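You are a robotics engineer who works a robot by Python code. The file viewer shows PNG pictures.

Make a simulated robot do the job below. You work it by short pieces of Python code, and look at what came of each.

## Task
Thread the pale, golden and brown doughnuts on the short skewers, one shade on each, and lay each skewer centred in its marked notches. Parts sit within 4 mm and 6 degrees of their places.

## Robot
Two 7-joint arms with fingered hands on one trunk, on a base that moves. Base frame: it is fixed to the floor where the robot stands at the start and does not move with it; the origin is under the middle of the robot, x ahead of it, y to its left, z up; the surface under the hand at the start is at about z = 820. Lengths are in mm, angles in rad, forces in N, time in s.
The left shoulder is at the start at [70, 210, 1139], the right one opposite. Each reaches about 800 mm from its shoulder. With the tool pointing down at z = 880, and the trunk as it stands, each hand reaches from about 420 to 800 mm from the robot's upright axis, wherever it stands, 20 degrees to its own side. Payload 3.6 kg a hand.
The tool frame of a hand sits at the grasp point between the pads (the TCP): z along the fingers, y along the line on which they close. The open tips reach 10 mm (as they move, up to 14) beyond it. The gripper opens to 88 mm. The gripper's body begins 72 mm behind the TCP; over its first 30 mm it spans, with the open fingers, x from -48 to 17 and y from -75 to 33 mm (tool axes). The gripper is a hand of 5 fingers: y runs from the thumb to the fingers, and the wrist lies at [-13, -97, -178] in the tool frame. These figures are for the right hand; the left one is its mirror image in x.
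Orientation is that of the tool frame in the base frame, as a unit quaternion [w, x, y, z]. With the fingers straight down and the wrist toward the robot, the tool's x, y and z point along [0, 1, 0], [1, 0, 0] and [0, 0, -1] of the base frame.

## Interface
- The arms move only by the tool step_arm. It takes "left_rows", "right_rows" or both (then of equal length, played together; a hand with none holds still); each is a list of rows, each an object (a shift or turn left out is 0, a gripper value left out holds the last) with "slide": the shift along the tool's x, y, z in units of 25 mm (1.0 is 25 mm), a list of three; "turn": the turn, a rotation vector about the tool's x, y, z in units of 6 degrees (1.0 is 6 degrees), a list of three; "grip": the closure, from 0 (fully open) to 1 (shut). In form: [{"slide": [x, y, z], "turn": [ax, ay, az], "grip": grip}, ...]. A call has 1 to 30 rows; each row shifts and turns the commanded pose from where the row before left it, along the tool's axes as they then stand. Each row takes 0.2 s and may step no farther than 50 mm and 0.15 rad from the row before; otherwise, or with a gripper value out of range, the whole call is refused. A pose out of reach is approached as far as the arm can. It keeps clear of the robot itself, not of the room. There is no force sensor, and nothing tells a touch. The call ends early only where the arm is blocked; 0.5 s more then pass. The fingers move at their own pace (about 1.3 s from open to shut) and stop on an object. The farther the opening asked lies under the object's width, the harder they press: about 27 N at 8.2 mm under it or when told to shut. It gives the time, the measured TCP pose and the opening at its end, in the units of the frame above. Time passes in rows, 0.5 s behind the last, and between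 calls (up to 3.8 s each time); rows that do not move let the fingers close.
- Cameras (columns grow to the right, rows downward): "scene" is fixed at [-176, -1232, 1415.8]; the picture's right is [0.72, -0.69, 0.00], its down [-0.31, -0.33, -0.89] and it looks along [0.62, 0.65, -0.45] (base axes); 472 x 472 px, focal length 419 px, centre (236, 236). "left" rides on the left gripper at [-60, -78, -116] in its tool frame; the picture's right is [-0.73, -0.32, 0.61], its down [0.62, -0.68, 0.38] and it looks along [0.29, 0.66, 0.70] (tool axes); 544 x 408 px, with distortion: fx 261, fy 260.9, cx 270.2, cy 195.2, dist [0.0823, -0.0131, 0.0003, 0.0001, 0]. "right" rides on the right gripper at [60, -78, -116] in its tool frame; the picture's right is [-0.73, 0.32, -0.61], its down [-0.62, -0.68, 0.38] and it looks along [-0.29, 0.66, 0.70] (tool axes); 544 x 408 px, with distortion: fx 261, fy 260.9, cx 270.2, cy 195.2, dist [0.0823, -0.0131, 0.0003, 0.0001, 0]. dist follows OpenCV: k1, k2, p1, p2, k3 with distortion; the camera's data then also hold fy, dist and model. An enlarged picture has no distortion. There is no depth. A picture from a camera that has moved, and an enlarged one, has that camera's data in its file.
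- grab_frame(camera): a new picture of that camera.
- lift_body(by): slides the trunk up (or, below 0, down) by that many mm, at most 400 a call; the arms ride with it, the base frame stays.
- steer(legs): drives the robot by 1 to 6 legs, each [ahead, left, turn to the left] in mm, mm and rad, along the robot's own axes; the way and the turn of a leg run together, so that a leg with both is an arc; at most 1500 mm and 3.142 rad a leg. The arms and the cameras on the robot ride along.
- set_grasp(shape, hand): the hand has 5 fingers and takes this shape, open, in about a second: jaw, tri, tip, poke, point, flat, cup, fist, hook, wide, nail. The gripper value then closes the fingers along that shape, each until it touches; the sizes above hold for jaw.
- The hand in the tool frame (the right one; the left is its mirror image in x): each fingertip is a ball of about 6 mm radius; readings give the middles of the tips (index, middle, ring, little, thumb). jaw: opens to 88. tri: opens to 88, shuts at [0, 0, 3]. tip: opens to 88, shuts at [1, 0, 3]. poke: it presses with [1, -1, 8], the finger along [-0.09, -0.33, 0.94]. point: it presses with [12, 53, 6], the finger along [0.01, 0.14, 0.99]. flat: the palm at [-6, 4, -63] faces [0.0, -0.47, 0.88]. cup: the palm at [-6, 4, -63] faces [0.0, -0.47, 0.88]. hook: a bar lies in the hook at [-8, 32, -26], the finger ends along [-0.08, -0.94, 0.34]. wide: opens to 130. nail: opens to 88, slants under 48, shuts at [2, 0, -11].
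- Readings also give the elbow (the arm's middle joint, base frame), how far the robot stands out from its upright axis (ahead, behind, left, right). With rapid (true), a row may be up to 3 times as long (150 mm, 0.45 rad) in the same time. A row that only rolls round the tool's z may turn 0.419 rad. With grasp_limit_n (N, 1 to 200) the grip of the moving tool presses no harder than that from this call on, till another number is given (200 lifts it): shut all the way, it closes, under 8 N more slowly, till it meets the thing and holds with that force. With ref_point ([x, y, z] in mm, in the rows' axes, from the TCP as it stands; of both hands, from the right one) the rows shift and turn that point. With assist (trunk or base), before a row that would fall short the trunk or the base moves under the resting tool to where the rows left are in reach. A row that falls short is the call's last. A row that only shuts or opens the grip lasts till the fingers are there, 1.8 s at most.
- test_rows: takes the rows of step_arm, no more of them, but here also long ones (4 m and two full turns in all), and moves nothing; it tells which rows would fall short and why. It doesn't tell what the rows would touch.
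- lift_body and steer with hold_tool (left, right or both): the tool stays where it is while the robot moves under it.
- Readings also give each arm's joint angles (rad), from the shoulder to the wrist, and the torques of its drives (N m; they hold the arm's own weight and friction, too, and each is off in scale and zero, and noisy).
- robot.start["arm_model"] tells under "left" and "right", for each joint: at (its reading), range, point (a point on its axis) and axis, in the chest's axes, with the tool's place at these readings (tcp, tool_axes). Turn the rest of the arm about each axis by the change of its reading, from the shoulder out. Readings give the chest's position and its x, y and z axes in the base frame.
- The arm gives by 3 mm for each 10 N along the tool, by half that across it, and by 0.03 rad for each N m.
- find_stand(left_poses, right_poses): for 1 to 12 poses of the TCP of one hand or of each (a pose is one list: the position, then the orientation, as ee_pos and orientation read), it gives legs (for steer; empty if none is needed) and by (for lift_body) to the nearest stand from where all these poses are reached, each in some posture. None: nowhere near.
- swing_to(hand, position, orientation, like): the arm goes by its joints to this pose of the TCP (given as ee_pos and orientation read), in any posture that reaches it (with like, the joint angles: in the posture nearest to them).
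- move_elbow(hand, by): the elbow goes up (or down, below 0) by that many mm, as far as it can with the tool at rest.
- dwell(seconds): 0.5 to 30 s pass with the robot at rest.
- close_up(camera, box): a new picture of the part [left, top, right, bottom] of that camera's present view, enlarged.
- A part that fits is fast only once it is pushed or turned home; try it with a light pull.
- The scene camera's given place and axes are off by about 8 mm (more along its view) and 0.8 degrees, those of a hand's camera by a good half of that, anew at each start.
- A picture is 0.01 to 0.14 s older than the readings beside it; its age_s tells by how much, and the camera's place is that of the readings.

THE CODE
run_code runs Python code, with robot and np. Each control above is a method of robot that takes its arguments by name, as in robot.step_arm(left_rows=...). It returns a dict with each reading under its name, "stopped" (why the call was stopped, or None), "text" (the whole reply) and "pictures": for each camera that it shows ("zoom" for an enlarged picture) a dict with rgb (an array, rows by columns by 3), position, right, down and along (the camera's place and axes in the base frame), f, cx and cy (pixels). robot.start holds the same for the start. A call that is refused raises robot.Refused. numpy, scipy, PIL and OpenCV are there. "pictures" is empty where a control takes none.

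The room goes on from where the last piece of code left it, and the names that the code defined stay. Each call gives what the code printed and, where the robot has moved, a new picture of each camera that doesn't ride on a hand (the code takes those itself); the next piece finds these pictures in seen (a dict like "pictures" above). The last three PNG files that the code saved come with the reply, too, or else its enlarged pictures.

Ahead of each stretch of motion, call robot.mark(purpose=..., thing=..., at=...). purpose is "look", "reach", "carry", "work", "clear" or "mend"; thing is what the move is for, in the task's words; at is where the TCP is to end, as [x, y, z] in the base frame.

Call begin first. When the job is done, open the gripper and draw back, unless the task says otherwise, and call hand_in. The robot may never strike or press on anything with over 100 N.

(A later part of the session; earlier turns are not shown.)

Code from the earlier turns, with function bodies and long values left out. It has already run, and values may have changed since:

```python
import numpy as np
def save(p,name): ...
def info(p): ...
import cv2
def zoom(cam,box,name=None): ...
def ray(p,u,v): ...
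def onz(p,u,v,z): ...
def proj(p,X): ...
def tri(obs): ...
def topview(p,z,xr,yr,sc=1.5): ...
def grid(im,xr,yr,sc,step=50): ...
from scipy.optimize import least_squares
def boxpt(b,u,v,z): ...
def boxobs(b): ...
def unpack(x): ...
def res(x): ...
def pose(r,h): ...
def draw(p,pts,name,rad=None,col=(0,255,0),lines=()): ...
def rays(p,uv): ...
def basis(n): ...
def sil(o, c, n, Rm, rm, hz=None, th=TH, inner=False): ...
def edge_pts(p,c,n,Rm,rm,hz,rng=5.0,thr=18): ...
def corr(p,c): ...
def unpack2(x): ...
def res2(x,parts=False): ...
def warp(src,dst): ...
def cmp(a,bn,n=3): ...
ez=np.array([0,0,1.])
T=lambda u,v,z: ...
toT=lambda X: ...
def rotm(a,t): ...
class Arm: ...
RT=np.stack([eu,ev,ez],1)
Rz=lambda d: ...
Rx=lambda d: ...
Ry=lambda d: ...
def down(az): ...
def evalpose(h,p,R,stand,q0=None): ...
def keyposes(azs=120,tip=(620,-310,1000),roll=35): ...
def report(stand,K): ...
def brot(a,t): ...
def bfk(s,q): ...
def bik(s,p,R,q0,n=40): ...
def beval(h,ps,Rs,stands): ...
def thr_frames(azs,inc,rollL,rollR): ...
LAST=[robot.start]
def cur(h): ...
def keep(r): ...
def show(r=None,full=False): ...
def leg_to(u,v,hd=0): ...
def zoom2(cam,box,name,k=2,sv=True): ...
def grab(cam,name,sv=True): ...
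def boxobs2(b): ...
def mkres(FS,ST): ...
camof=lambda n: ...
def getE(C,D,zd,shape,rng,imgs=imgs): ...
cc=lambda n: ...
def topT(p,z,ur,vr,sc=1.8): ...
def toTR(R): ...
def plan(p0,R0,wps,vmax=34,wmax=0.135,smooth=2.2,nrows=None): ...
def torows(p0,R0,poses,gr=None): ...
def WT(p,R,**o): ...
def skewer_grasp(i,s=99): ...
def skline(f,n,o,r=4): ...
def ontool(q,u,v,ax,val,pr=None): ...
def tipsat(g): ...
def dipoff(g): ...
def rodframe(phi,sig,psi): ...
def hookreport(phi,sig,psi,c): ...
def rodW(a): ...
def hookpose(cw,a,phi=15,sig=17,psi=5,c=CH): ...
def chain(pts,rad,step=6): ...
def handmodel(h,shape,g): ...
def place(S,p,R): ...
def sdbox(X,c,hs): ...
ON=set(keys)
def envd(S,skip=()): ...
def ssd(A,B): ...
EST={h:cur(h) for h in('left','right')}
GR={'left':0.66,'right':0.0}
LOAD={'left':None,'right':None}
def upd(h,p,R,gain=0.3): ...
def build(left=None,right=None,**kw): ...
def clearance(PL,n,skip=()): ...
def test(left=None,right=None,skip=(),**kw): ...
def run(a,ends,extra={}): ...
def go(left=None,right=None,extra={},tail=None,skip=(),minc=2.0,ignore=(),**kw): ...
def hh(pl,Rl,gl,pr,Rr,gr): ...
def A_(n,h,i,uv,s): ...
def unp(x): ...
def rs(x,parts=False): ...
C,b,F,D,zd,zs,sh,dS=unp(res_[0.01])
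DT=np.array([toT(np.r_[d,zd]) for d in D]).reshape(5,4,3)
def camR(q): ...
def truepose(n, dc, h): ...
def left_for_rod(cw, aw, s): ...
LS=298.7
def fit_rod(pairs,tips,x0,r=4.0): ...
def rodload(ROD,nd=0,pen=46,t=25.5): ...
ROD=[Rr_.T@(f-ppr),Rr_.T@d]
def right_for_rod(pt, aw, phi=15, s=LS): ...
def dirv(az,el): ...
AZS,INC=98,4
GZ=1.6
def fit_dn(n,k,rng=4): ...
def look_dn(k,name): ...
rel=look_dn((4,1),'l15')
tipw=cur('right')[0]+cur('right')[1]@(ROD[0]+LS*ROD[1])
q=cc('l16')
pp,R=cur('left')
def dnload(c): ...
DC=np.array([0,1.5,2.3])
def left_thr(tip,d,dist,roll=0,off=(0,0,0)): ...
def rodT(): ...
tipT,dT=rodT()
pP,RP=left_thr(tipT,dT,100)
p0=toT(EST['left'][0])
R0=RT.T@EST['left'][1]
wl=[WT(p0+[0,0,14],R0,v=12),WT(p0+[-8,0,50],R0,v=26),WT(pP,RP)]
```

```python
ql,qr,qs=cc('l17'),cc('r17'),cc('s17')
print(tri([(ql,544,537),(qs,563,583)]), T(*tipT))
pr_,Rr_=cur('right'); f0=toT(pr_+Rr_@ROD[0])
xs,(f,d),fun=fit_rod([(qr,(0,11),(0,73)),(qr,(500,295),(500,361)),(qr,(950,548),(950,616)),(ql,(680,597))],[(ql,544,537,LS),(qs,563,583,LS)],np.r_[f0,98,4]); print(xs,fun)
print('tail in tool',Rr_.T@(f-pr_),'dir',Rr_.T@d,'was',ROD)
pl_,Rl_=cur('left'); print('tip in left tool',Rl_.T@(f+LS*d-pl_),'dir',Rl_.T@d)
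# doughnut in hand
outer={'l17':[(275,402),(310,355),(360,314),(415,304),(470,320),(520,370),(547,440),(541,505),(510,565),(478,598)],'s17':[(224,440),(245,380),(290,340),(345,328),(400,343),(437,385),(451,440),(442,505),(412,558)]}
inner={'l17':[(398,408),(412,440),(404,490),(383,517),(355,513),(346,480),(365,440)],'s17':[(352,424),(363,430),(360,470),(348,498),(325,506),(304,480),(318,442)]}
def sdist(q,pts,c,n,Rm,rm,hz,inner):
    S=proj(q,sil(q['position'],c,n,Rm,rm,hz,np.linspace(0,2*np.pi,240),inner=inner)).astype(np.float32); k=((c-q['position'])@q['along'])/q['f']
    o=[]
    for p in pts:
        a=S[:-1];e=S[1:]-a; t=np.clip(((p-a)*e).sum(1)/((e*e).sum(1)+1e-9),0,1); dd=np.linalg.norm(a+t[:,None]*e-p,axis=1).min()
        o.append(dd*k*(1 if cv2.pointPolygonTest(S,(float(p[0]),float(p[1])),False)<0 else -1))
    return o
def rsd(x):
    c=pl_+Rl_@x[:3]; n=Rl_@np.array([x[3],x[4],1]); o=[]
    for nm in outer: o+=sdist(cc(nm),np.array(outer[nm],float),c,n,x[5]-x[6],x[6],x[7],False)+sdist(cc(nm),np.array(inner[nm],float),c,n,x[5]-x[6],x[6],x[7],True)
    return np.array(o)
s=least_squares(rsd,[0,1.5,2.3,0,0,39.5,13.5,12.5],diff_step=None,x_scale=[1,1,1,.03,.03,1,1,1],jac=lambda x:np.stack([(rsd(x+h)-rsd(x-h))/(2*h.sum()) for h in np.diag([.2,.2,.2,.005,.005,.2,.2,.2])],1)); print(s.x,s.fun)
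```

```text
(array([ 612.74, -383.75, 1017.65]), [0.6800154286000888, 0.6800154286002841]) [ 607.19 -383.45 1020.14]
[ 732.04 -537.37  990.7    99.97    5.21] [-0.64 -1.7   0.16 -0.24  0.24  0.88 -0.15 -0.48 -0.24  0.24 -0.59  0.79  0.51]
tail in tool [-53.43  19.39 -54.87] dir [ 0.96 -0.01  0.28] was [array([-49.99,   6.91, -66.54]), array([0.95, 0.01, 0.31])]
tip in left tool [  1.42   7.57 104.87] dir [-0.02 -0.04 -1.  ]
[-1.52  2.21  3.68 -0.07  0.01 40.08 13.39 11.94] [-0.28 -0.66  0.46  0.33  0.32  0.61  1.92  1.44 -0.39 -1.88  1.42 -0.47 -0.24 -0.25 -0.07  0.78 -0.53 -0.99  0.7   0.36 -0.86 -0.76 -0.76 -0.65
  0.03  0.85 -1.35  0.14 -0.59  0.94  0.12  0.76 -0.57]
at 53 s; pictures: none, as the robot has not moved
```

```python
PIV=np.array([8.0,7.8,-47.4]); SP=61.
def setrod(tip_tool):
    d=(tip_tool-PIV)/np.linalg.norm(tip_tool-PIV); ROD[1]=d; ROD[0]=tip_tool-LS*d
X,_=tri([(ql,544,537),(qs,563,583)]); o,w=ray(ql,544,537); X=o+w*((X-o)@w)
tip_l=Rl_.T@(X-pl_); print(tip_l)
# carry the relative measurement over to my pose estimates
EST['left']=(0.5*(EST['left'][0]+pl_),EST['left'][1])
Xe=EST['left'][0]+Rl_@tip_l
setrod(EST['right'][1].T@(Xe-EST['right'][0])); print(ROD)
NST=[0]; TD=24.0; PEN=48.
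def rodload(nd):
    f,d=ROD; L=chain([f+100*d,f+270*d,f+LS*d],[4,4,2],5)
    dn_=EST['right'][1].T@(-ez); dn_-=d*(dn_@d); dn_/=np.linalg.norm(dn_); e2=np.cross(d,dn_)
    for i in range(nd):
        c=f+(LS-PEN-TD*i)*d+9*dn_
        L+=[[*(c+27.5*(np.cos(t)*dn_+np.sin(t)*e2)),12.5] for t in np.linspace(0,2*np.pi,20,endpoint=False)]
    return np.array(L)
LOAD['right']=rodload(0)
DC=np.array([-1.2,2.0,3.3])
tipT,dT=rodT()
wl=[WT(*left_thr(tipT,dT,45),v=26),WT(*left_thr(tipT,dT,-8),v=16),WT(*left_thr(tipT,dT,-PEN,off=(0,0,-5)),v=14)]
go(left=wl,ignore=('loads',))
zoom2('left',[200,60,500,380],'l18'); zoom2('right',[0,0,300,240],'r18'); zoom2('scene',[180,140,260,220],'s18');
```

```text
[  1.02   7.81 104.9 ]
[array([-50.64,   5.86, -67.36]), array([0.95, 0.03, 0.32])]
clear {'l-skewer': (-5.8, 10), 'loads': (3.9, 10)}
Traceback (most recent call last):
  File "code59", line 23, in <module>
    go(left=wl,ignore=('loads',))
    ~~^^^^^^^^^^^^^^^^^^^^^^^^^^^
  File "code40", line 99, in go
    if bad: raise Exception('too close '+str(bad))
            ^^^^^^^^^^^^^^^^^^^^^^^^^^^^^^^^^^^^^^
Exception: too close {'l-skewer': (-5.8, 10)}
at 53 s; pictures: scene
```

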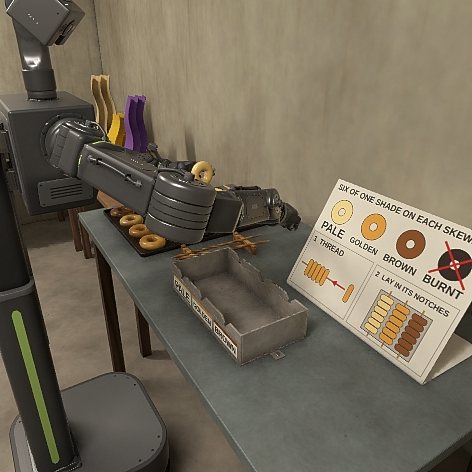

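```python
_hm=handmodel
def handmodel(h,shape,g):
    if h=='left' and LOAD['left'] is not None and len(LOAD['left'])==20: g=min(g,0.14)
    return _hm(h,shape,g)
go(left=wl,ignore=('loads',))
zoom2('left',[200,60,500,380],'l18'); zoom2('right',[0,0,300,240],'r18'); zoom2('scene',[180,140,260,220],'s18');
```

```text
clear {'l-skewer': (14.1, 10), 'loads': (3.9, 10)}
left rows 11 err [-0.45 -0.04 -1.72] deg [-0.    0.18 -0.12] open 73.8 elbow [ 480.  155. 1034.] q [0.899, 0.529, -1.464, 1.916, 2.559, 0.55, -0.056] tq [12.11, -0.59, 5.72, 3.25, -0.35, 0.07, -0.12]
at 55 s; pictures: scene, l18.png, r18.png, s18.png
```

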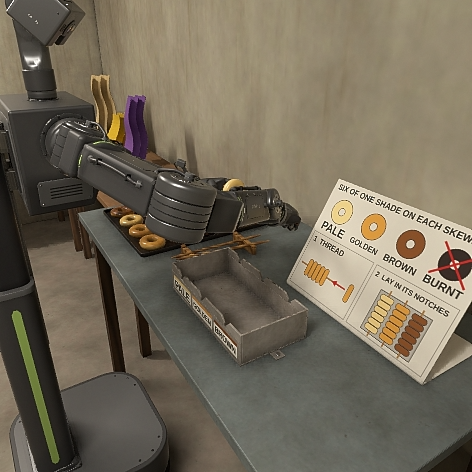

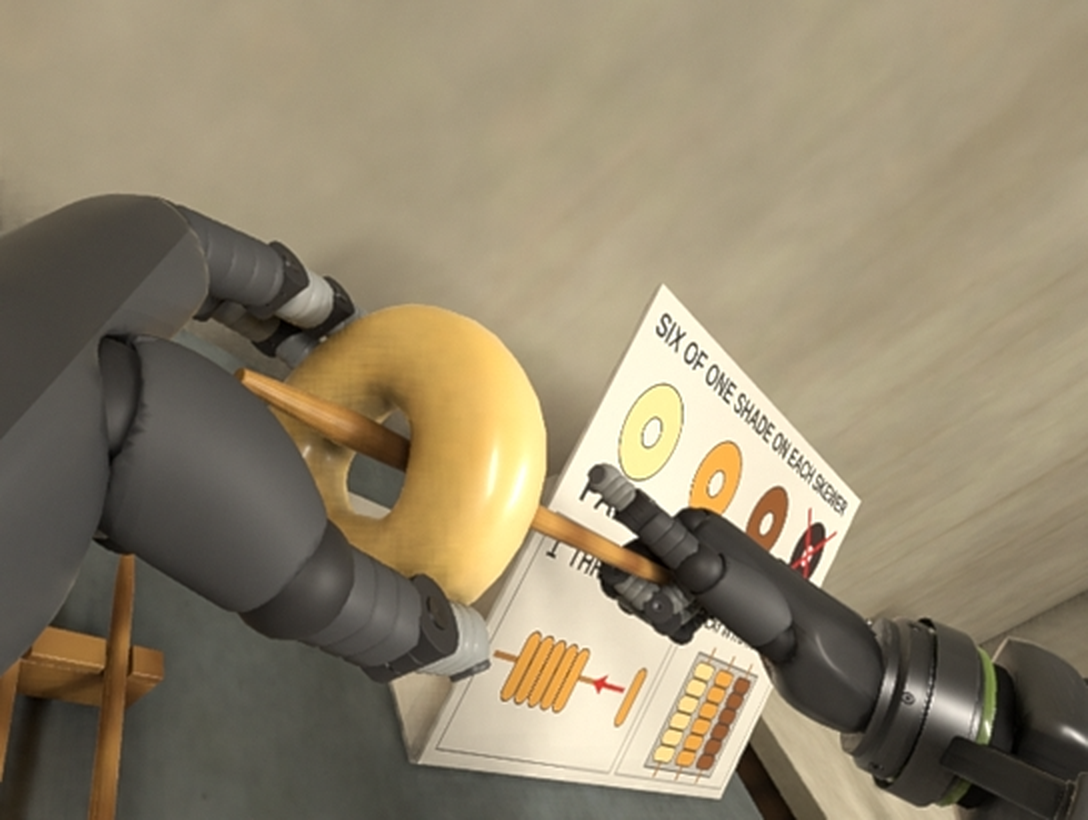

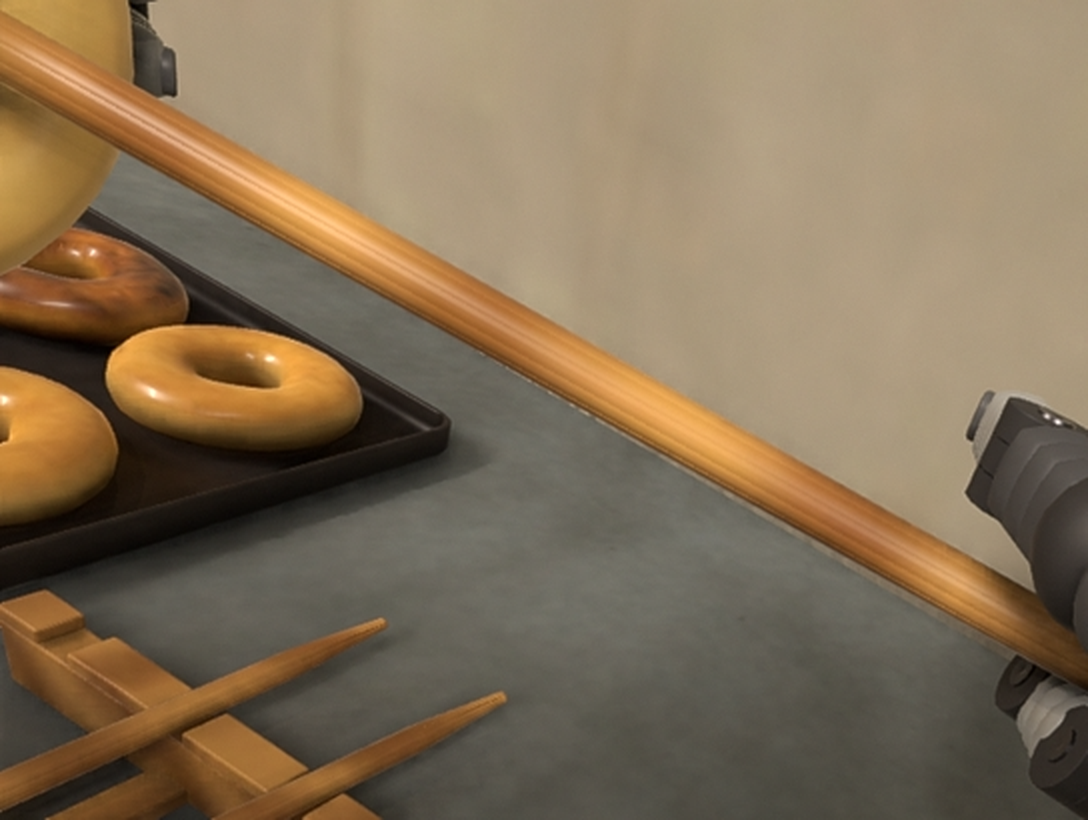

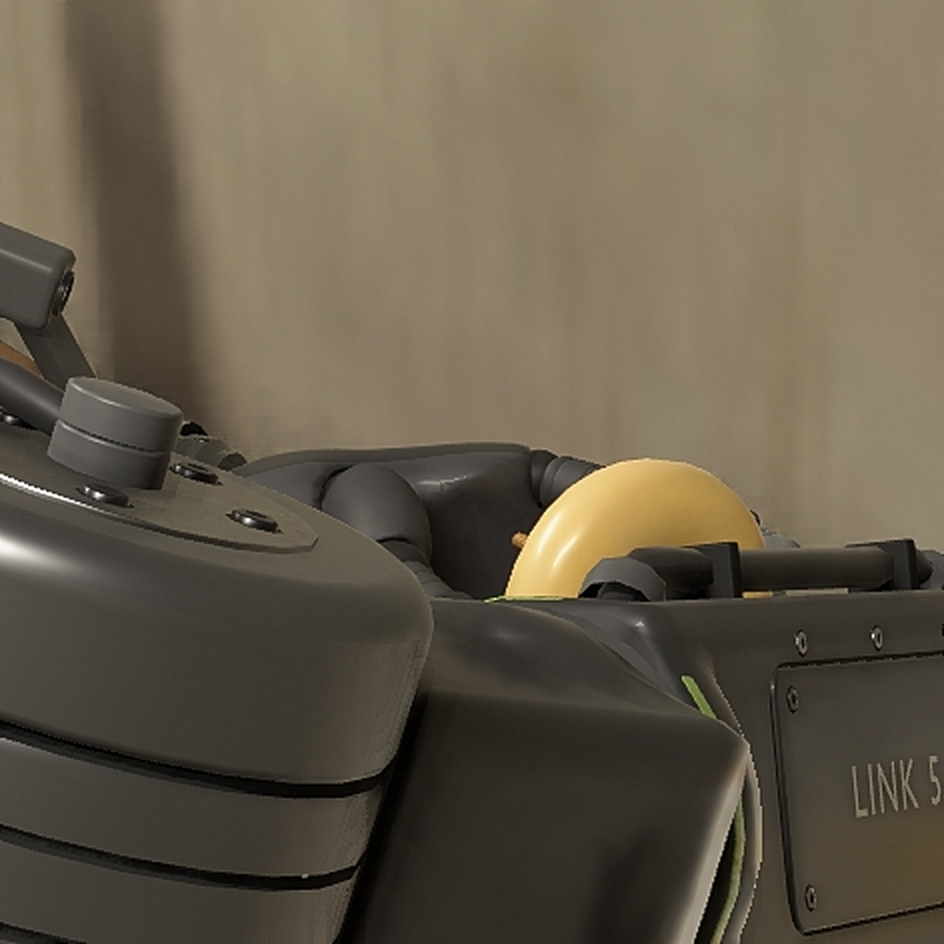

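```python
X,e=tri([(cc('l18'),241,374),(cc('l17'),544,537),(cc('s18'),515,539)]); pl_,Rl_=cur('left'); print(toT(X),e,Rl_.T@(X-pl_),'model',tipT)
robot.mark(purpose='clear',thing='pale doughnut',at=T(*left_thr(tipT,dT,30)[0]).tolist())
LOAD['left']=None; GR['left']=0.14; LOAD['right']=rodload(1)
p0,R0=EST['left']
a,W,PL,n=build(left=[(p0+RT@dT*20,R0,dict(v=12)),(p0+RT@dT*72,R0,dict(v=26))])
a['left_rows']=[{'grip':0.0}]+a['left_rows']
run(a,{'left':W['left'][-1][:2]})
zoom2('left',[240,100,480,340],'l19'); zoom2('right',[0,0,300,240],'r19'); zoom2('scene',[180,140,260,220],'s19'); print(LAST[0]['right_fingertips'],LAST[0]['right_joint torques'])
```

```text
[ 680.6  -244.2  1017.82] [0.7773096125348447, 0.47249251741692844, 1.2057544185065214] [ -7.28   2.17 -46.23] model [ 680.88 -245.31 1018.36]
left rows 7 err [0.15 0.06 1.12] deg [ 0.06  0.08 -0.14] open 86.3 elbow [ 446.  216. 1047.] q [0.848, 0.757, -1.405, 2.044, 2.501, 0.447, 0.016] tq [10.0, 1.97, 6.05, 2.96, -0.39, -0.01, -0.06]
[[7.2, -1.4, -55.1], [-7.9, -2.0, -58.0], [-23.3, -3.8, -62.0], [-36.3, -1.7, -58.2], [32.6, 44.0, -36.4]] [7.87, 4.32, 6.77, 1.01, -0.11, 0.68, 0.14]
at 58 s; pictures: scene, l19.png, r19.png, s19.png
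```

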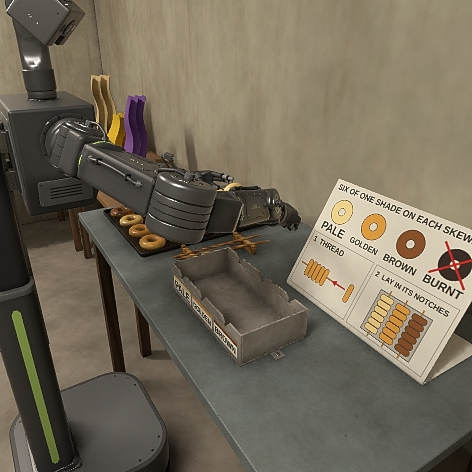

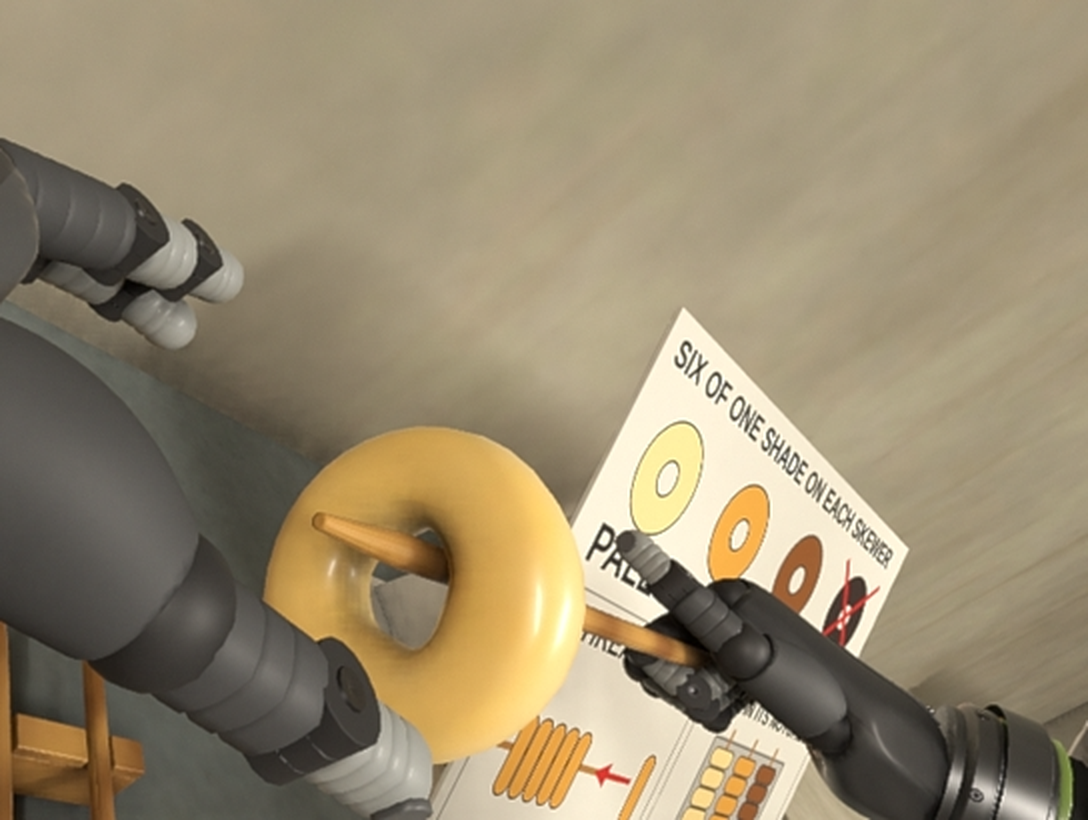

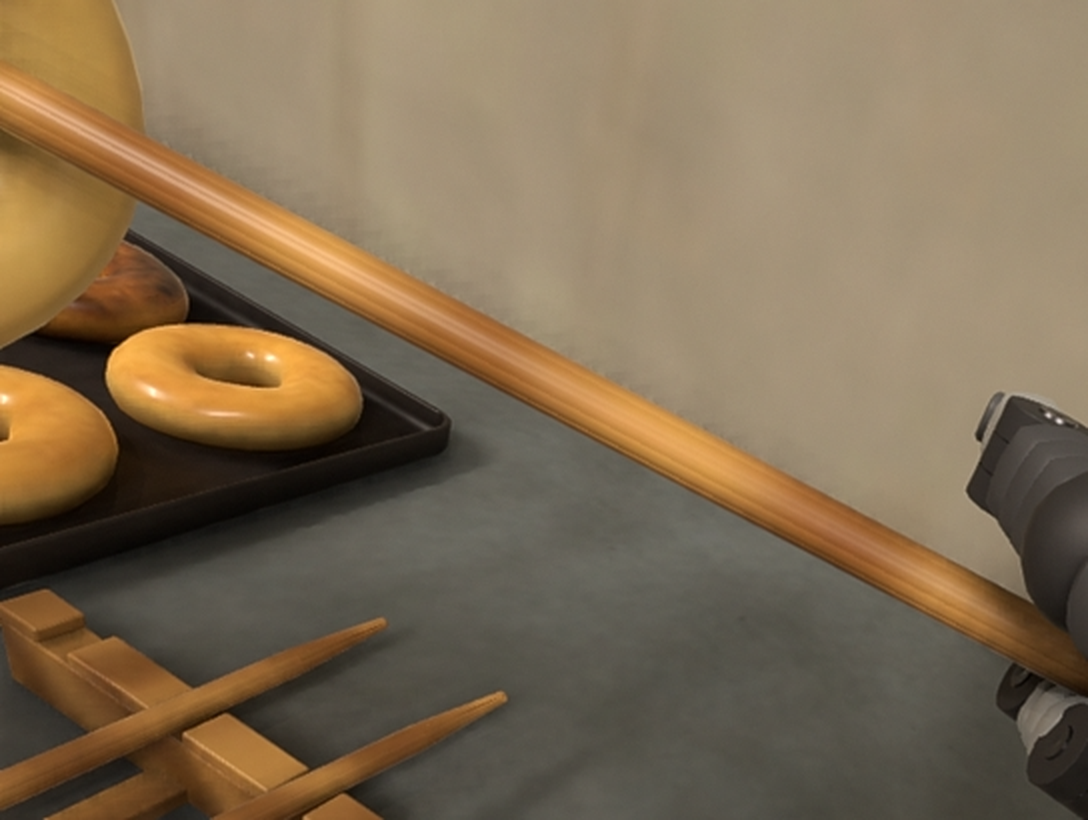

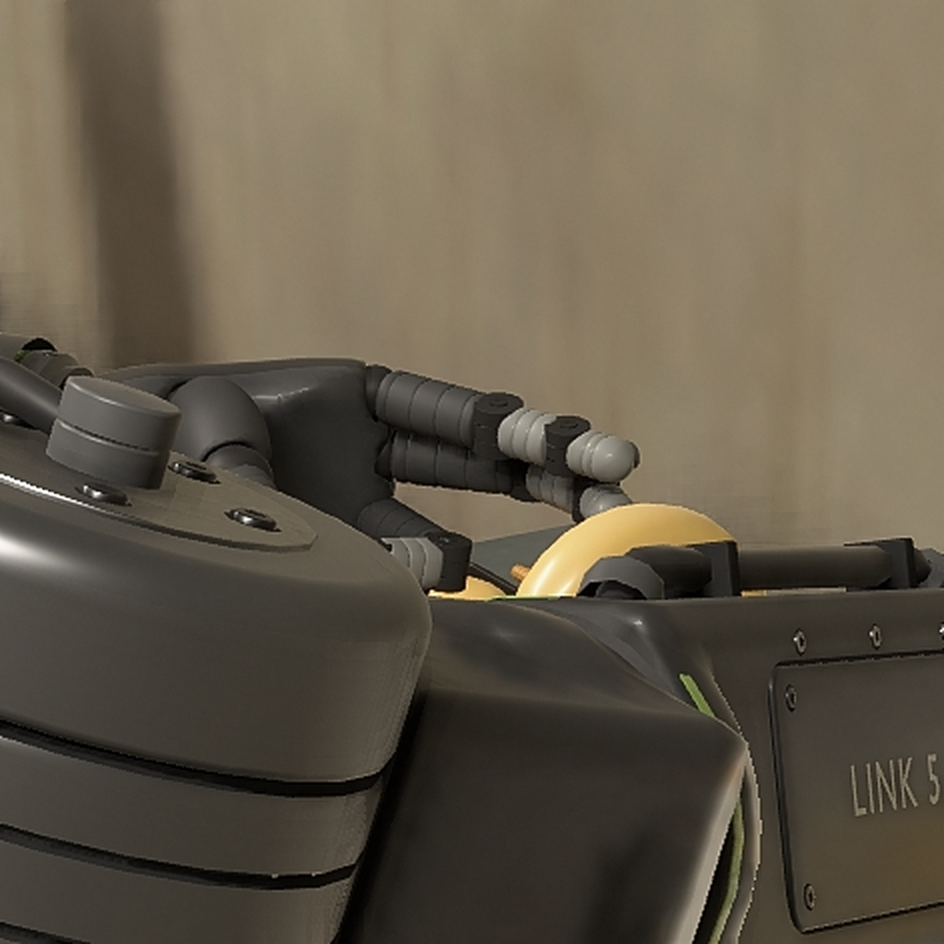

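```python
def refit(tips,pairs=(),verbose=True):
    """rod in the right tool frame from tip sightings [(name,u,v)] and edge pairs; prior: pivot in the fist"""
    pr_,Rr_=cur('right'); t0=ROD[0]+LS*ROD[1]; g0=ROD[0]+SP*ROD[1]
    def rs(x):
        g,t=x[:3],x[3:]; d=(t-g)/np.linalg.norm(t-g); o=list((g-PIV)/1.5)+[(np.linalg.norm(t-g)-np.linalg.norm(t0-PIV))/2.0]
        for n,u,v in tips:
            c,w=ray(cc(n),u,v); o+=list(np.cross(pr_+Rr_@t-c,w)/(0.7 if n[0]=='l' else 1.3))
        for n,*uvs in pairs:
            ds=[]
            for uv in uvs:
                c,w=ray(cc(n),*uv); nn=np.cross(Rr_@d,w); nn/=np.linalg.norm(nn); ds.append((c-pr_-Rr_@g)@nn)
            o.append(np.mean(ds)/0.7)
        return np.array(o)
    s=least_squares(rs,np.r_[g0,t0]); g,t=s.x[:3],s.x[3:]; d=(t-g)/np.linalg.norm(t-g)
    ROD[1]=d; ROD[0]=t-LS*d
    if verbose: print('tip moved (tool)',t-t0,'pivot',g,'slant %.1f yaw %.1f'%(np.degrees(np.arctan2(d[2],d[0])),np.degrees(np.arctan2(d[1],d[0]))),'s at pivot %.1f'%(LS-np.linalg.norm(t-g)),'res',np.abs(s.fun).max().round(2),'tipT',rodT()[0],'elev %.1f'%np.degrees(np.arcsin(rodT()[1][2])))
refit([('l19',319,521),('s19',515,571)],[('r19',(0,63),(0,125)),('r19',(500,327),(500,392)),('r19',(950,560),(950,627))])
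NST[0]=1; LOAD['right']=rodload(1)
```

```text
tip moved (tool) [-1.69 -2.3   8.77] pivot [  8.28   7.31 -46.75] slant 20.8 yaw 1.5 s at pivot 61.1 res 0.51 tipT [ 680.84 -243.57 1009.31] elev 1.6
at 58 s; pictures: none, as the robot has not moved
```

```python
TIPC=np.array([680-194.6,-245+188.3,1018.])   # tip relative to the stand
def standT():
    x,y,th=LAST[0]['robot x, y, heading']; s=toT(np.array([x,y,0])); return s
def right_hold(inc=6):
    return right_for_rod(standT()+TIPC,dirv(AZS,inc))
def fetch(k,az=-42,inc=6,name='ld',hover=34,via=True):
    robot.mark(purpose='reach',thing=SHADE[k]+' doughnut',at=T(*DT[k]).tolist())
    p0=toT(EST['left'][0]); R0=RT.T@EST['left'][1]; tipT,dT=rodT(); Rg=down(az)
    tgt=DT[k]+[0,0,hover]; wl=[]
    if via: wl.append(WT(p0+dT*22,R0,v=24))
    wl+=[WT(tgt+[0,0,32],Rg),WT(tgt,Rg,v=20)]
    wr=None
    if inc is not None:
        pr0=toT(EST['right'][0]); Rr0=RT.T@EST['right'][1]
        wr=[WT(pr0,Rr0,t=2),WT(*right_hold(inc),t=6)]
    go(left=wl,right=wr,minc=5,skip=[k])
    rel=look_dn(k,name)
    EST['left']=(EST['left'][0]+0.7*(T(*DT[k])-rel-EST['left'][0]),EST['left'][1])
    return rel
def pick(k,az=-42):
    go(left=[WT(DT[k]+[0,0,GZ],down(az),v=13)],tail={'left':[{'slide':[0,0,0]},{'grip':1.0}]},skip=[k],minc=0.5)
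    op=LAST[0]['left_opening']; print('tips',LAST[0]['left_fingertips'])
    ft=np.array(LAST[0]['left_fingertips']); w=ft[:2,1].mean()-ft[4,1]
    if not 78<w<96: raise Exception('odd grip width %.1f'%w)
    ON.discard(k); DC[:]=[-0.8,0.5*(ft[:2,1].mean()+ft[4,1])+0.5,3.0]; LOAD['left']=dnload(DC)
def carry(k,dist=42,name='lc'):
    tipT,dT=rodT(); robot.mark(purpose='carry',thing=SHADE[k]+' doughnut',at=T(*left_thr(tipT,dT,-PEN)[0]).tolist())
    p0=toT(EST['left'][0]); R0=RT.T@EST['left'][1]
    wl=[WT(p0+[0,0,14],R0,v=12),WT(p0+[0,0,50],R0,v=26),WT(*left_thr(tipT,dT,dist+45)),WT(*left_thr(tipT,dT,dist),v=24)]
    go(left=wl,minc=3,ignore=('leftL-tray','leftL-table','left-rim','left-tray'))
    upd('left',*EST['left'],gain=0.5)
    zoom2('left',[200,100,500,340],name,k=1,sv=False); q=cc(name); pp,R=cur('left'); pe,Re=EST['left']
    th=np.linspace(0,2*np.pi,73); c=pp+R@DC
    f=pp+R@Re.T@(T(*tipT)-pe); d=R@Re.T@RT@dT
    draw(q,[f],name,lines=[sil(q['position'],c,R[:,2],26.7,13.4,12,th),sil(q['position'],c,R[:,2],26.7,13.4,12,th,inner=True)]+skline(f,f-200*d,q['position']))
SHADE={k:'pale' for k in [(0,1),(1,0),(2,1),(2,2),(4,0),(4,1)]}
SHADE.update({k:'golden' for k in [(0,2),(0,3),(2,0),(3,1),(3,3),(4,3)]}); SHADE.update({k:'brown' for k in [(0,0),(1,1),(1,2),(1,3),(3,2),(4,2)]})
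rel=fetch((4,0))
```

```text
clear {'left-rim': (28.4, 17)}
left rows 18 err [0.49 0.47 0.17] deg [-0.12  0.2   0.05] open 86.3 elbow [ 514.  180. 1122.] q [1.257, 0.62, -1.47, 0.595, 2.061, -0.899, -1.033] tq [15.66, 2.47, 3.98, 0.38, 0.31, 0.3, -0.02]
right rows 18 err [ 0.07 -0.23  0.03] deg [-0.14  0.11 -0.02] open 0.0 elbow [ 345. -693. 1169.] q [1.148, 1.386, -1.543, 1.895, 1.41, -0.202, 0.476] tq [8.36, 3.92, 6.74, 1.12, 0.02, 0.76, 0.11]
doughnut (4, 0) n 50 rms 0.67 seen-map [-0.55  2.58  0.  ] rel to hand [ -1.04   2.11 -34.17] est rel [ -0.15  -0.14 -34.05]
at 62 s; pictures: scene, ld.png
```

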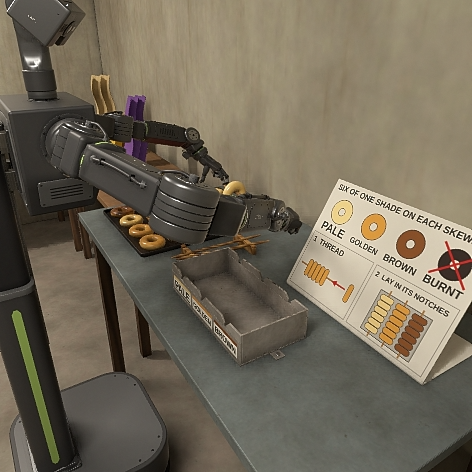

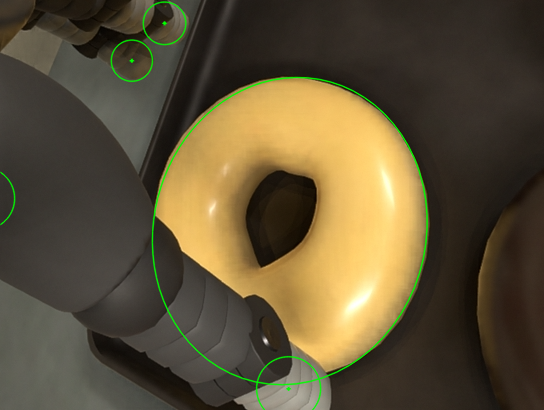

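```python
pick((4,0)); carry((4,0))
zoom2('scene',[180,140,260,220],'sc',k=1); zoom2('right',[0,0,300,240],'rc',k=1);
```

```text
clear {'left-table': (7.3, 4), 'left-rim': (2.6, 4), 'left-tray': (4.9, 4), 'left-dn': (18.7, 4)}
left rows 7 err [-1.28 -0.32 -0.73] deg [-0.12  0.2   0.05] open 71.7 elbow [ 525.  151. 1109.] q [1.199, 0.51, -1.407, 0.382, 2.094, -0.916, -1.18] tq [16.32, 2.35, 3.13, 0.17, 0.39, 0.18, -0.03]
tips [[-7.6, 41.5, 3.1], [8.1, 38.2, 3.0], [21.0, -6.2, -47.0], [31.4, -6.3, -51.4], [0.5, -43.8, 1.7]]
clear {'left-table': (8.2, 0), 'left-rim': (7.5, 0), 'left-tray': (5.8, 0), 'left-dn': (20.3, 0), 'leftL-table': (1.4, 0), 'leftL-rim': (9.1, 0), 'leftL-tray': (-1.0, 0), 'leftL-dn': (11.4, 0)}
left rows 19 err [-1.12 -0.01  0.75] deg [ 0.18 -0.32 -0.07] open 70.6 elbow [ 450.  233. 1077.] q [0.977, 0.834, -1.515, 2.115, 2.552, 0.508, 0.031] tq [11.07, 1.31, 5.75, 2.5, -0.33, 0.17, -0.1]
at 69 s; pictures: scene, lc.png, sc.png, rc.png
```

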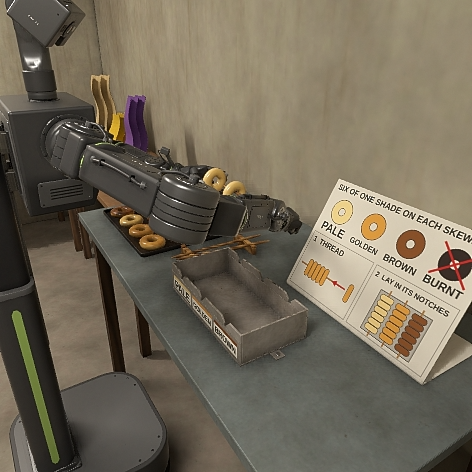

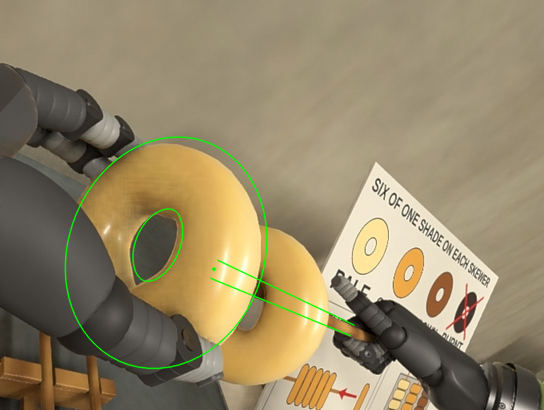

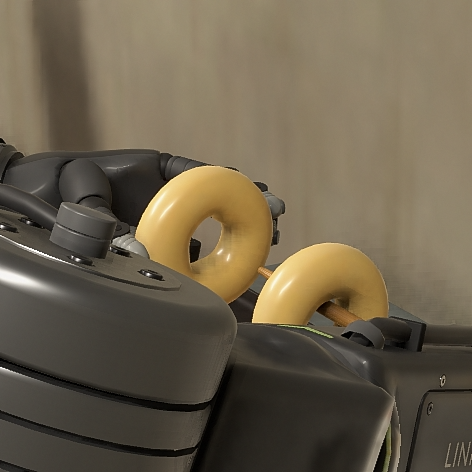

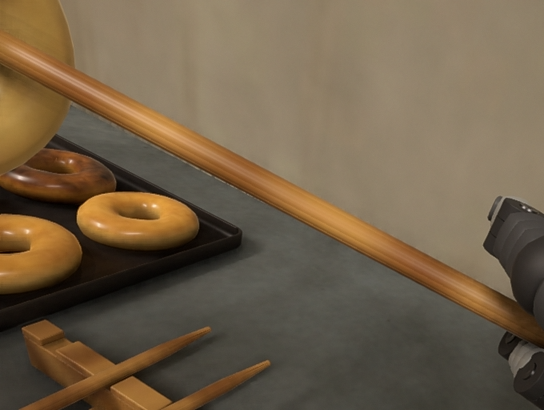

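```python
def insert(pen=PEN,low=5):
    tipT,dT=rodT()
    wl=[WT(*left_thr(tipT,dT,0),v=18),WT(*left_thr(tipT,dT,-20,off=(0,0,-1.5)),v=14),WT(*left_thr(tipT,dT,-pen,off=(0,0,-low)),v=9)]
    L=LOAD['right']; LOAD['right']=rodload(0)
    try: go(left=wl,ignore=('loads',))
    finally: LOAD['right']=L
def release(k,name='lr'):
    tipT,dT=rodT(); robot.mark(purpose='clear',thing=SHADE[k]+' doughnut',at=T(*left_thr(tipT,dT,24)[0]).tolist())
    LOAD['left']=None; GR['left']=0.14; NST[0]+=1; LOAD['right']=rodload(NST[0])
    p0,R0=EST['left']
    a,W,PL,n=build(left=[(p0+RT@dT*20,R0,dict(v=12)),(p0+RT@dT*72,R0,dict(v=26))])
    a['left_rows']=[{'grip':0.0}]+a['left_rows']
    run(a,{'left':W['left'][-1][:2]})
    zoom2('left',[240,140,480,340],name); zoom2('right',[0,0,300,240],'rr'); zoom2('scene',[185,140,265,220],'sr'); print(LAST[0]['right_fingertips'],LAST[0]['right_joint torques'])
DC[0]=0.3
insert()
zoom2('left',[200,100,500,340],'li',k=1); zoom2('scene',[180,140,260,220],'sc',k=1); zoom2('right',[0,0,300,240],'rc',k=1);
```

```text
clear {'l-skewer': (13.7, 9), 'loads': (6.1, 9)}
left rows 10 err [-0.31 -0.27 -0.49] deg [-0.15  0.2   0.07] open 70.4 elbow [ 495.  152. 1051.] q [0.991, 0.529, -1.555, 1.936, 2.606, 0.634, -0.038] tq [12.53, 0.21, 6.45, 2.51, -0.45, 0.01, -0.02]
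at 73 s; pictures: scene, li.png, sc.png, rc.png
```

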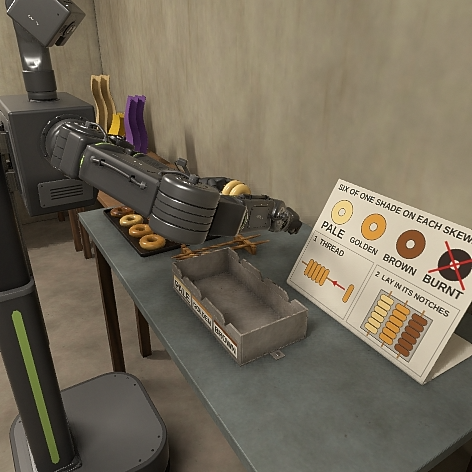

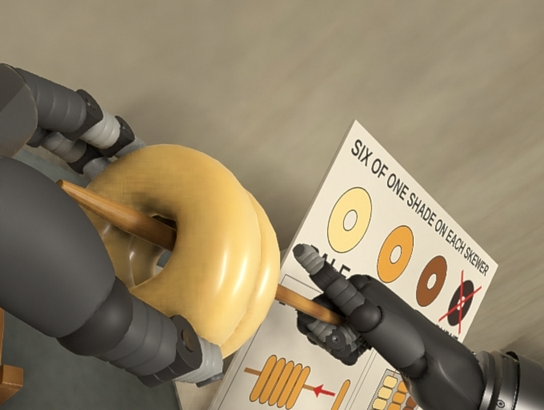

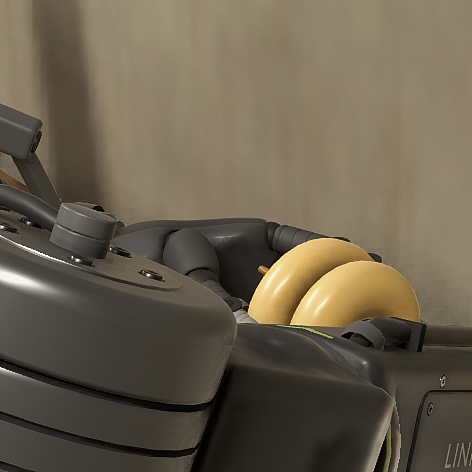

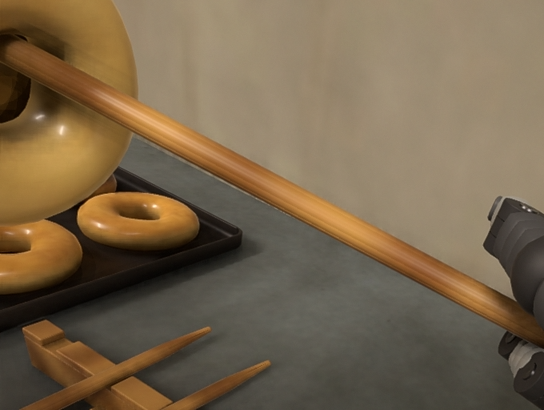

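```python
release((4,0))
```

```text
left rows 7 err [-1.44  1.28 -0.43] deg [-0.1   0.14  0.05] open 82.6 elbow [ 459.  217. 1068.] q [0.963, 0.771, -1.515, 2.077, 2.555, 0.534, 0.017] tq [10.22, 1.9, 6.26, 2.98, -0.45, 0.0, -0.04]
[[7.2, -1.4, -55.1], [-7.9, -2.0, -58.0], [-23.3, -3.8, -62.0], [-36.3, -1.7, -58.2], [32.6, 44.0, -36.4]] [8.59, 3.53, 6.85, 0.89, 0.07, 0.78, 0.14]
at 79 s; pictures: scene, lr.png, rr.png, sr.png
```

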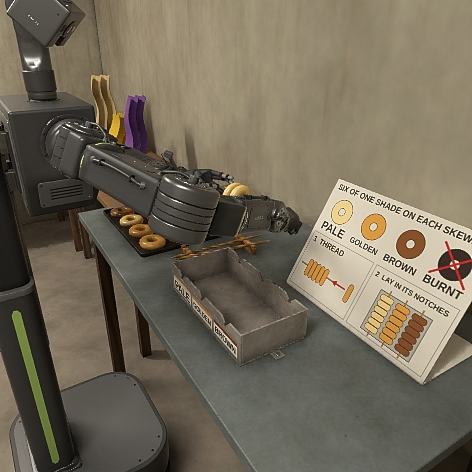

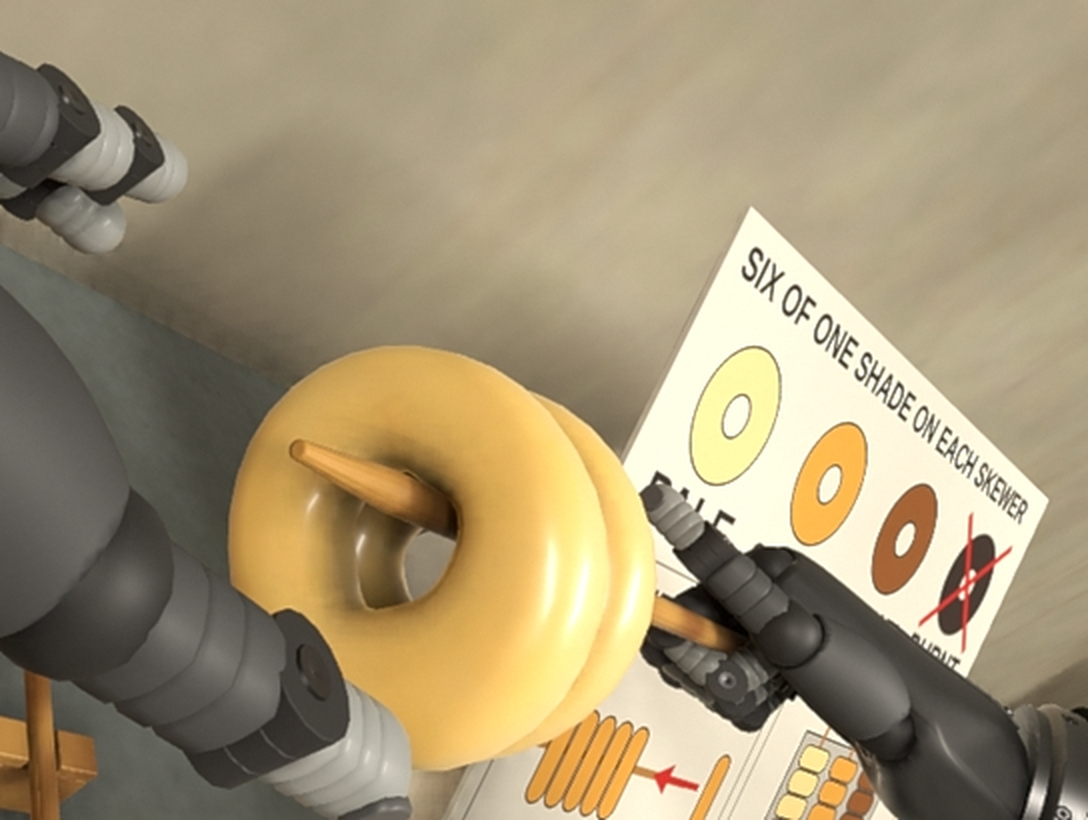

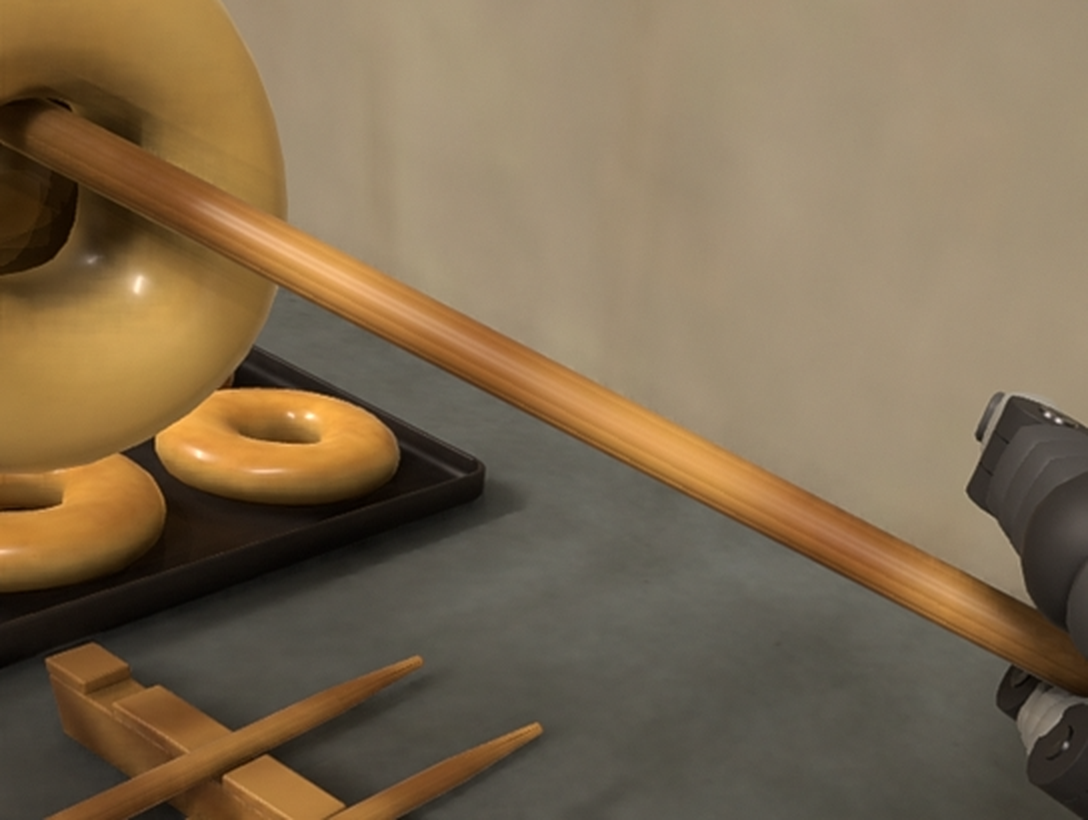

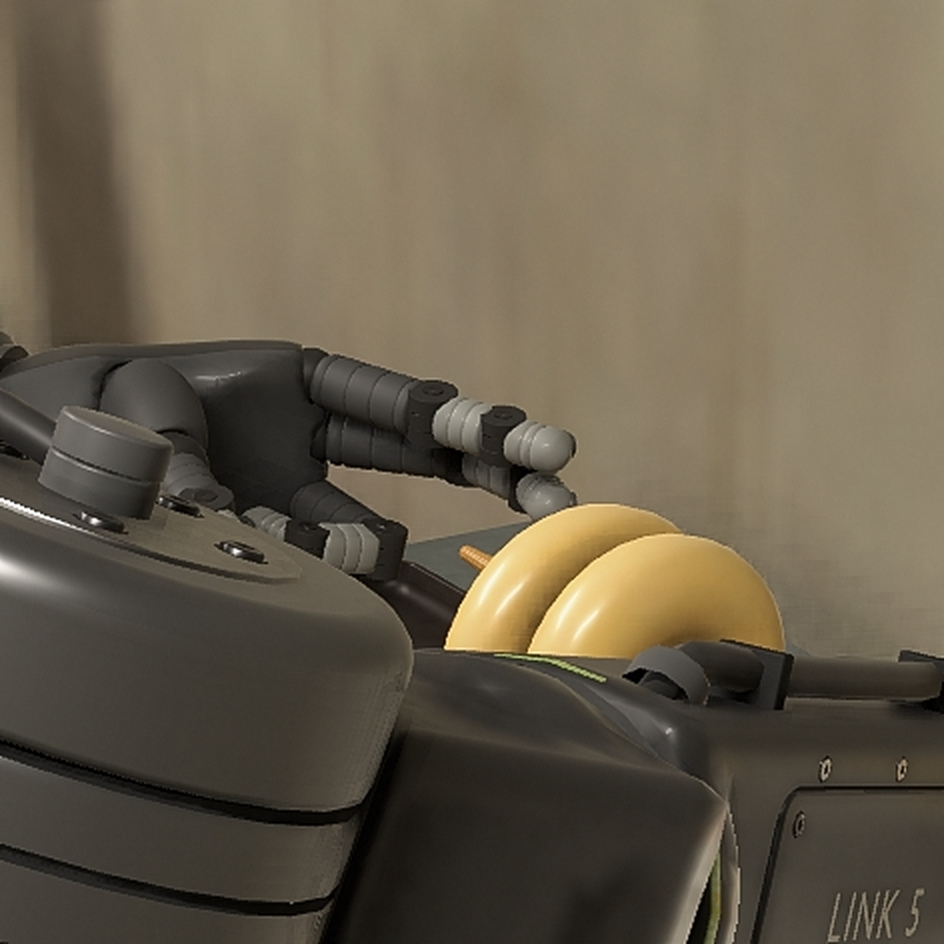

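```python
refit([('lr',297,451),('sr',463,550)],[('rr',(500,335),(500,400)),('rr',(950,561),(950,628))])
LOAD['right']=rodload(NST[0])
rel=fetch((2,1))
```

```text
tip moved (tool) [-0.96  0.45  6.19] pivot [  8.3    7.34 -46.77] slant 22.3 yaw 1.6 s at pivot 59.7 res 0.45 tipT [ 682.   -242.78 1012.28] elev 4.6
clear {'left-dn': (24.4, 17)}
left rows 18 err [-2.26  2.26 -0.93] deg [0.1  0.06 0.19] open 82.6 elbow [ 425.  284. 1216.] q [1.77, 1.066, -2.349, 1.909, 1.26, -0.333, 0.262] tq [10.55, -1.17, 5.47, -0.04, -0.06, 0.55, -0.01]
right rows 18 err [ 0.06 -0.3   0.04] deg [ 0.09  0.23 -0.06] open 0.0 elbow [ 347. -690. 1171.] q [1.196, 1.386, -1.599, 1.88, 1.611, -0.176, 0.297] tq [8.71, 3.96, 6.67, 1.14, 0.12, 0.8, 0.14]
doughnut (2, 1) n 53 rms 0.87 seen-map [-1.23  0.03  0.  ] rel to hand [  1.03  -2.23 -33.07] est rel [  0.68  -0.68 -33.72]
at 84 s; pictures: scene, ld.png
```

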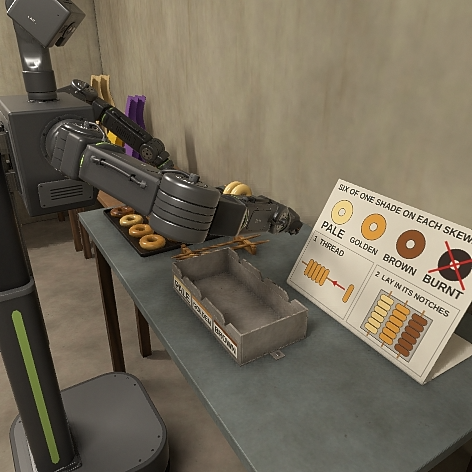

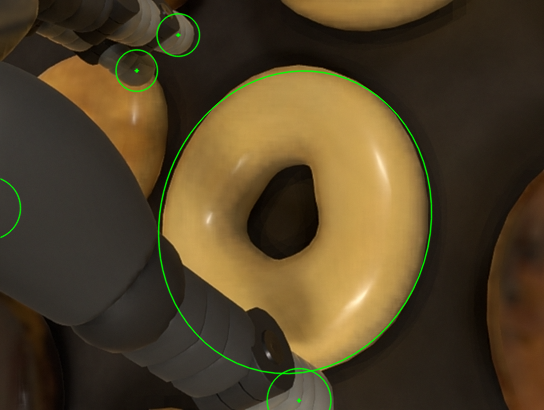

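```python
def pick(k,az=-42):
    go(left=[WT(DT[k]+[0,0,GZ],down(az),v=13)],tail={'left':[{'slide':[0,0,0]},{'grip':1.0}]},skip=[k],minc=0.5)
    ft=np.array(LAST[0]['left_fingertips']); w=ft[:2,1].mean()-ft[4,1]; print('tips',ft[[0,1,4]].tolist(),'width %.1f'%w)
    if not 78<w<96: raise Exception('odd grip width %.1f'%w)
    zoom2('left',[230,120,420,330],'lg',k=1,sv=False); c,n,e,rms=fit_dn('lg',k); pp,R=cur('left'); ct=R.T@(c-pp); print('in hand',ct,n,round(rms,2))
    if n<15 or np.hypot(*ct[:2])>7: raise Exception('doughnut off in the hand')
    ON.discard(k); DC[:]=[0.7*ct[0],0.5*ct[1]+0.25*(ft[:2,1].mean()+ft[4,1]),2.8]; LOAD['left']=dnload(DC)
def thread(k,az=-42,pen=PEN):
    pick(k,az); carry(k)
    ft=np.array(LAST[0]['left_fingertips']); w=ft[:2,1].mean()-ft[4,1]
    if not 78<w<96: raise Exception('lost? %.1f'%w)
    insert(pen)
    zoom2('left',[200,100,500,340],'li',k=1); zoom2('right',[0,0,300,240],'rc',k=1)
thread((2,1))
```

```text
clear {'left-table': (7.3, 4), 'left-tray': (4.9, 4), 'left-dn': (11.1, 4)}
left rows 7 err [ 1.31 -0.03  1.27] deg [-0.14 -0.21 -0.06] open 72.9 elbow [ 428.  283. 1182.] q [1.517, 1.07, -2.145, 1.833, 1.18, -0.339, 0.243] tq [10.74, 0.68, 5.8, 0.42, -0.08, 0.46, -0.01]
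tips [[-6.5, 44.3, 4.4], [8.1, 43.3, 2.7], [-0.5, -38.9, 2.9]] width 82.7
in hand [-1.59  1.41  2.88] 39 0.79
clear {'left-table': (8.8, 0), 'left-tray': (6.4, 0), 'left-dn': (13.0, 0), 'leftL-table': (2.2, 0), 'leftL-tray': (-0.2, 0), 'leftL-dn': (11.6, 0)}
left rows 19 err [-1.35 -0.23 -1.27] deg [-0.05 -0.14  0.3 ] open 71.1 elbow [ 494.  219. 1154.] q [1.422, 0.764, -2.044, 2.121, 2.356, 0.74, 0.475] tq [11.17, 0.04, 6.07, 1.32, -0.41, 0.51, -0.12]
clear {'l-skewer': (13.3, 9), 'loads': (5.0, 9)}
left rows 10 err [-0.41  0.84  0.4 ] deg [-0.07 -0.01 -0.04] open 71.1 elbow [ 540.  136. 1144.] q [1.389, 0.45, -2.016, 1.939, 2.503, 0.85, 0.419] tq [12.58, -0.83, 6.36, 0.84, -0.5, 0.45, -0.12]
at 93 s; pictures: scene, lc.png, li.png, rc.png
```

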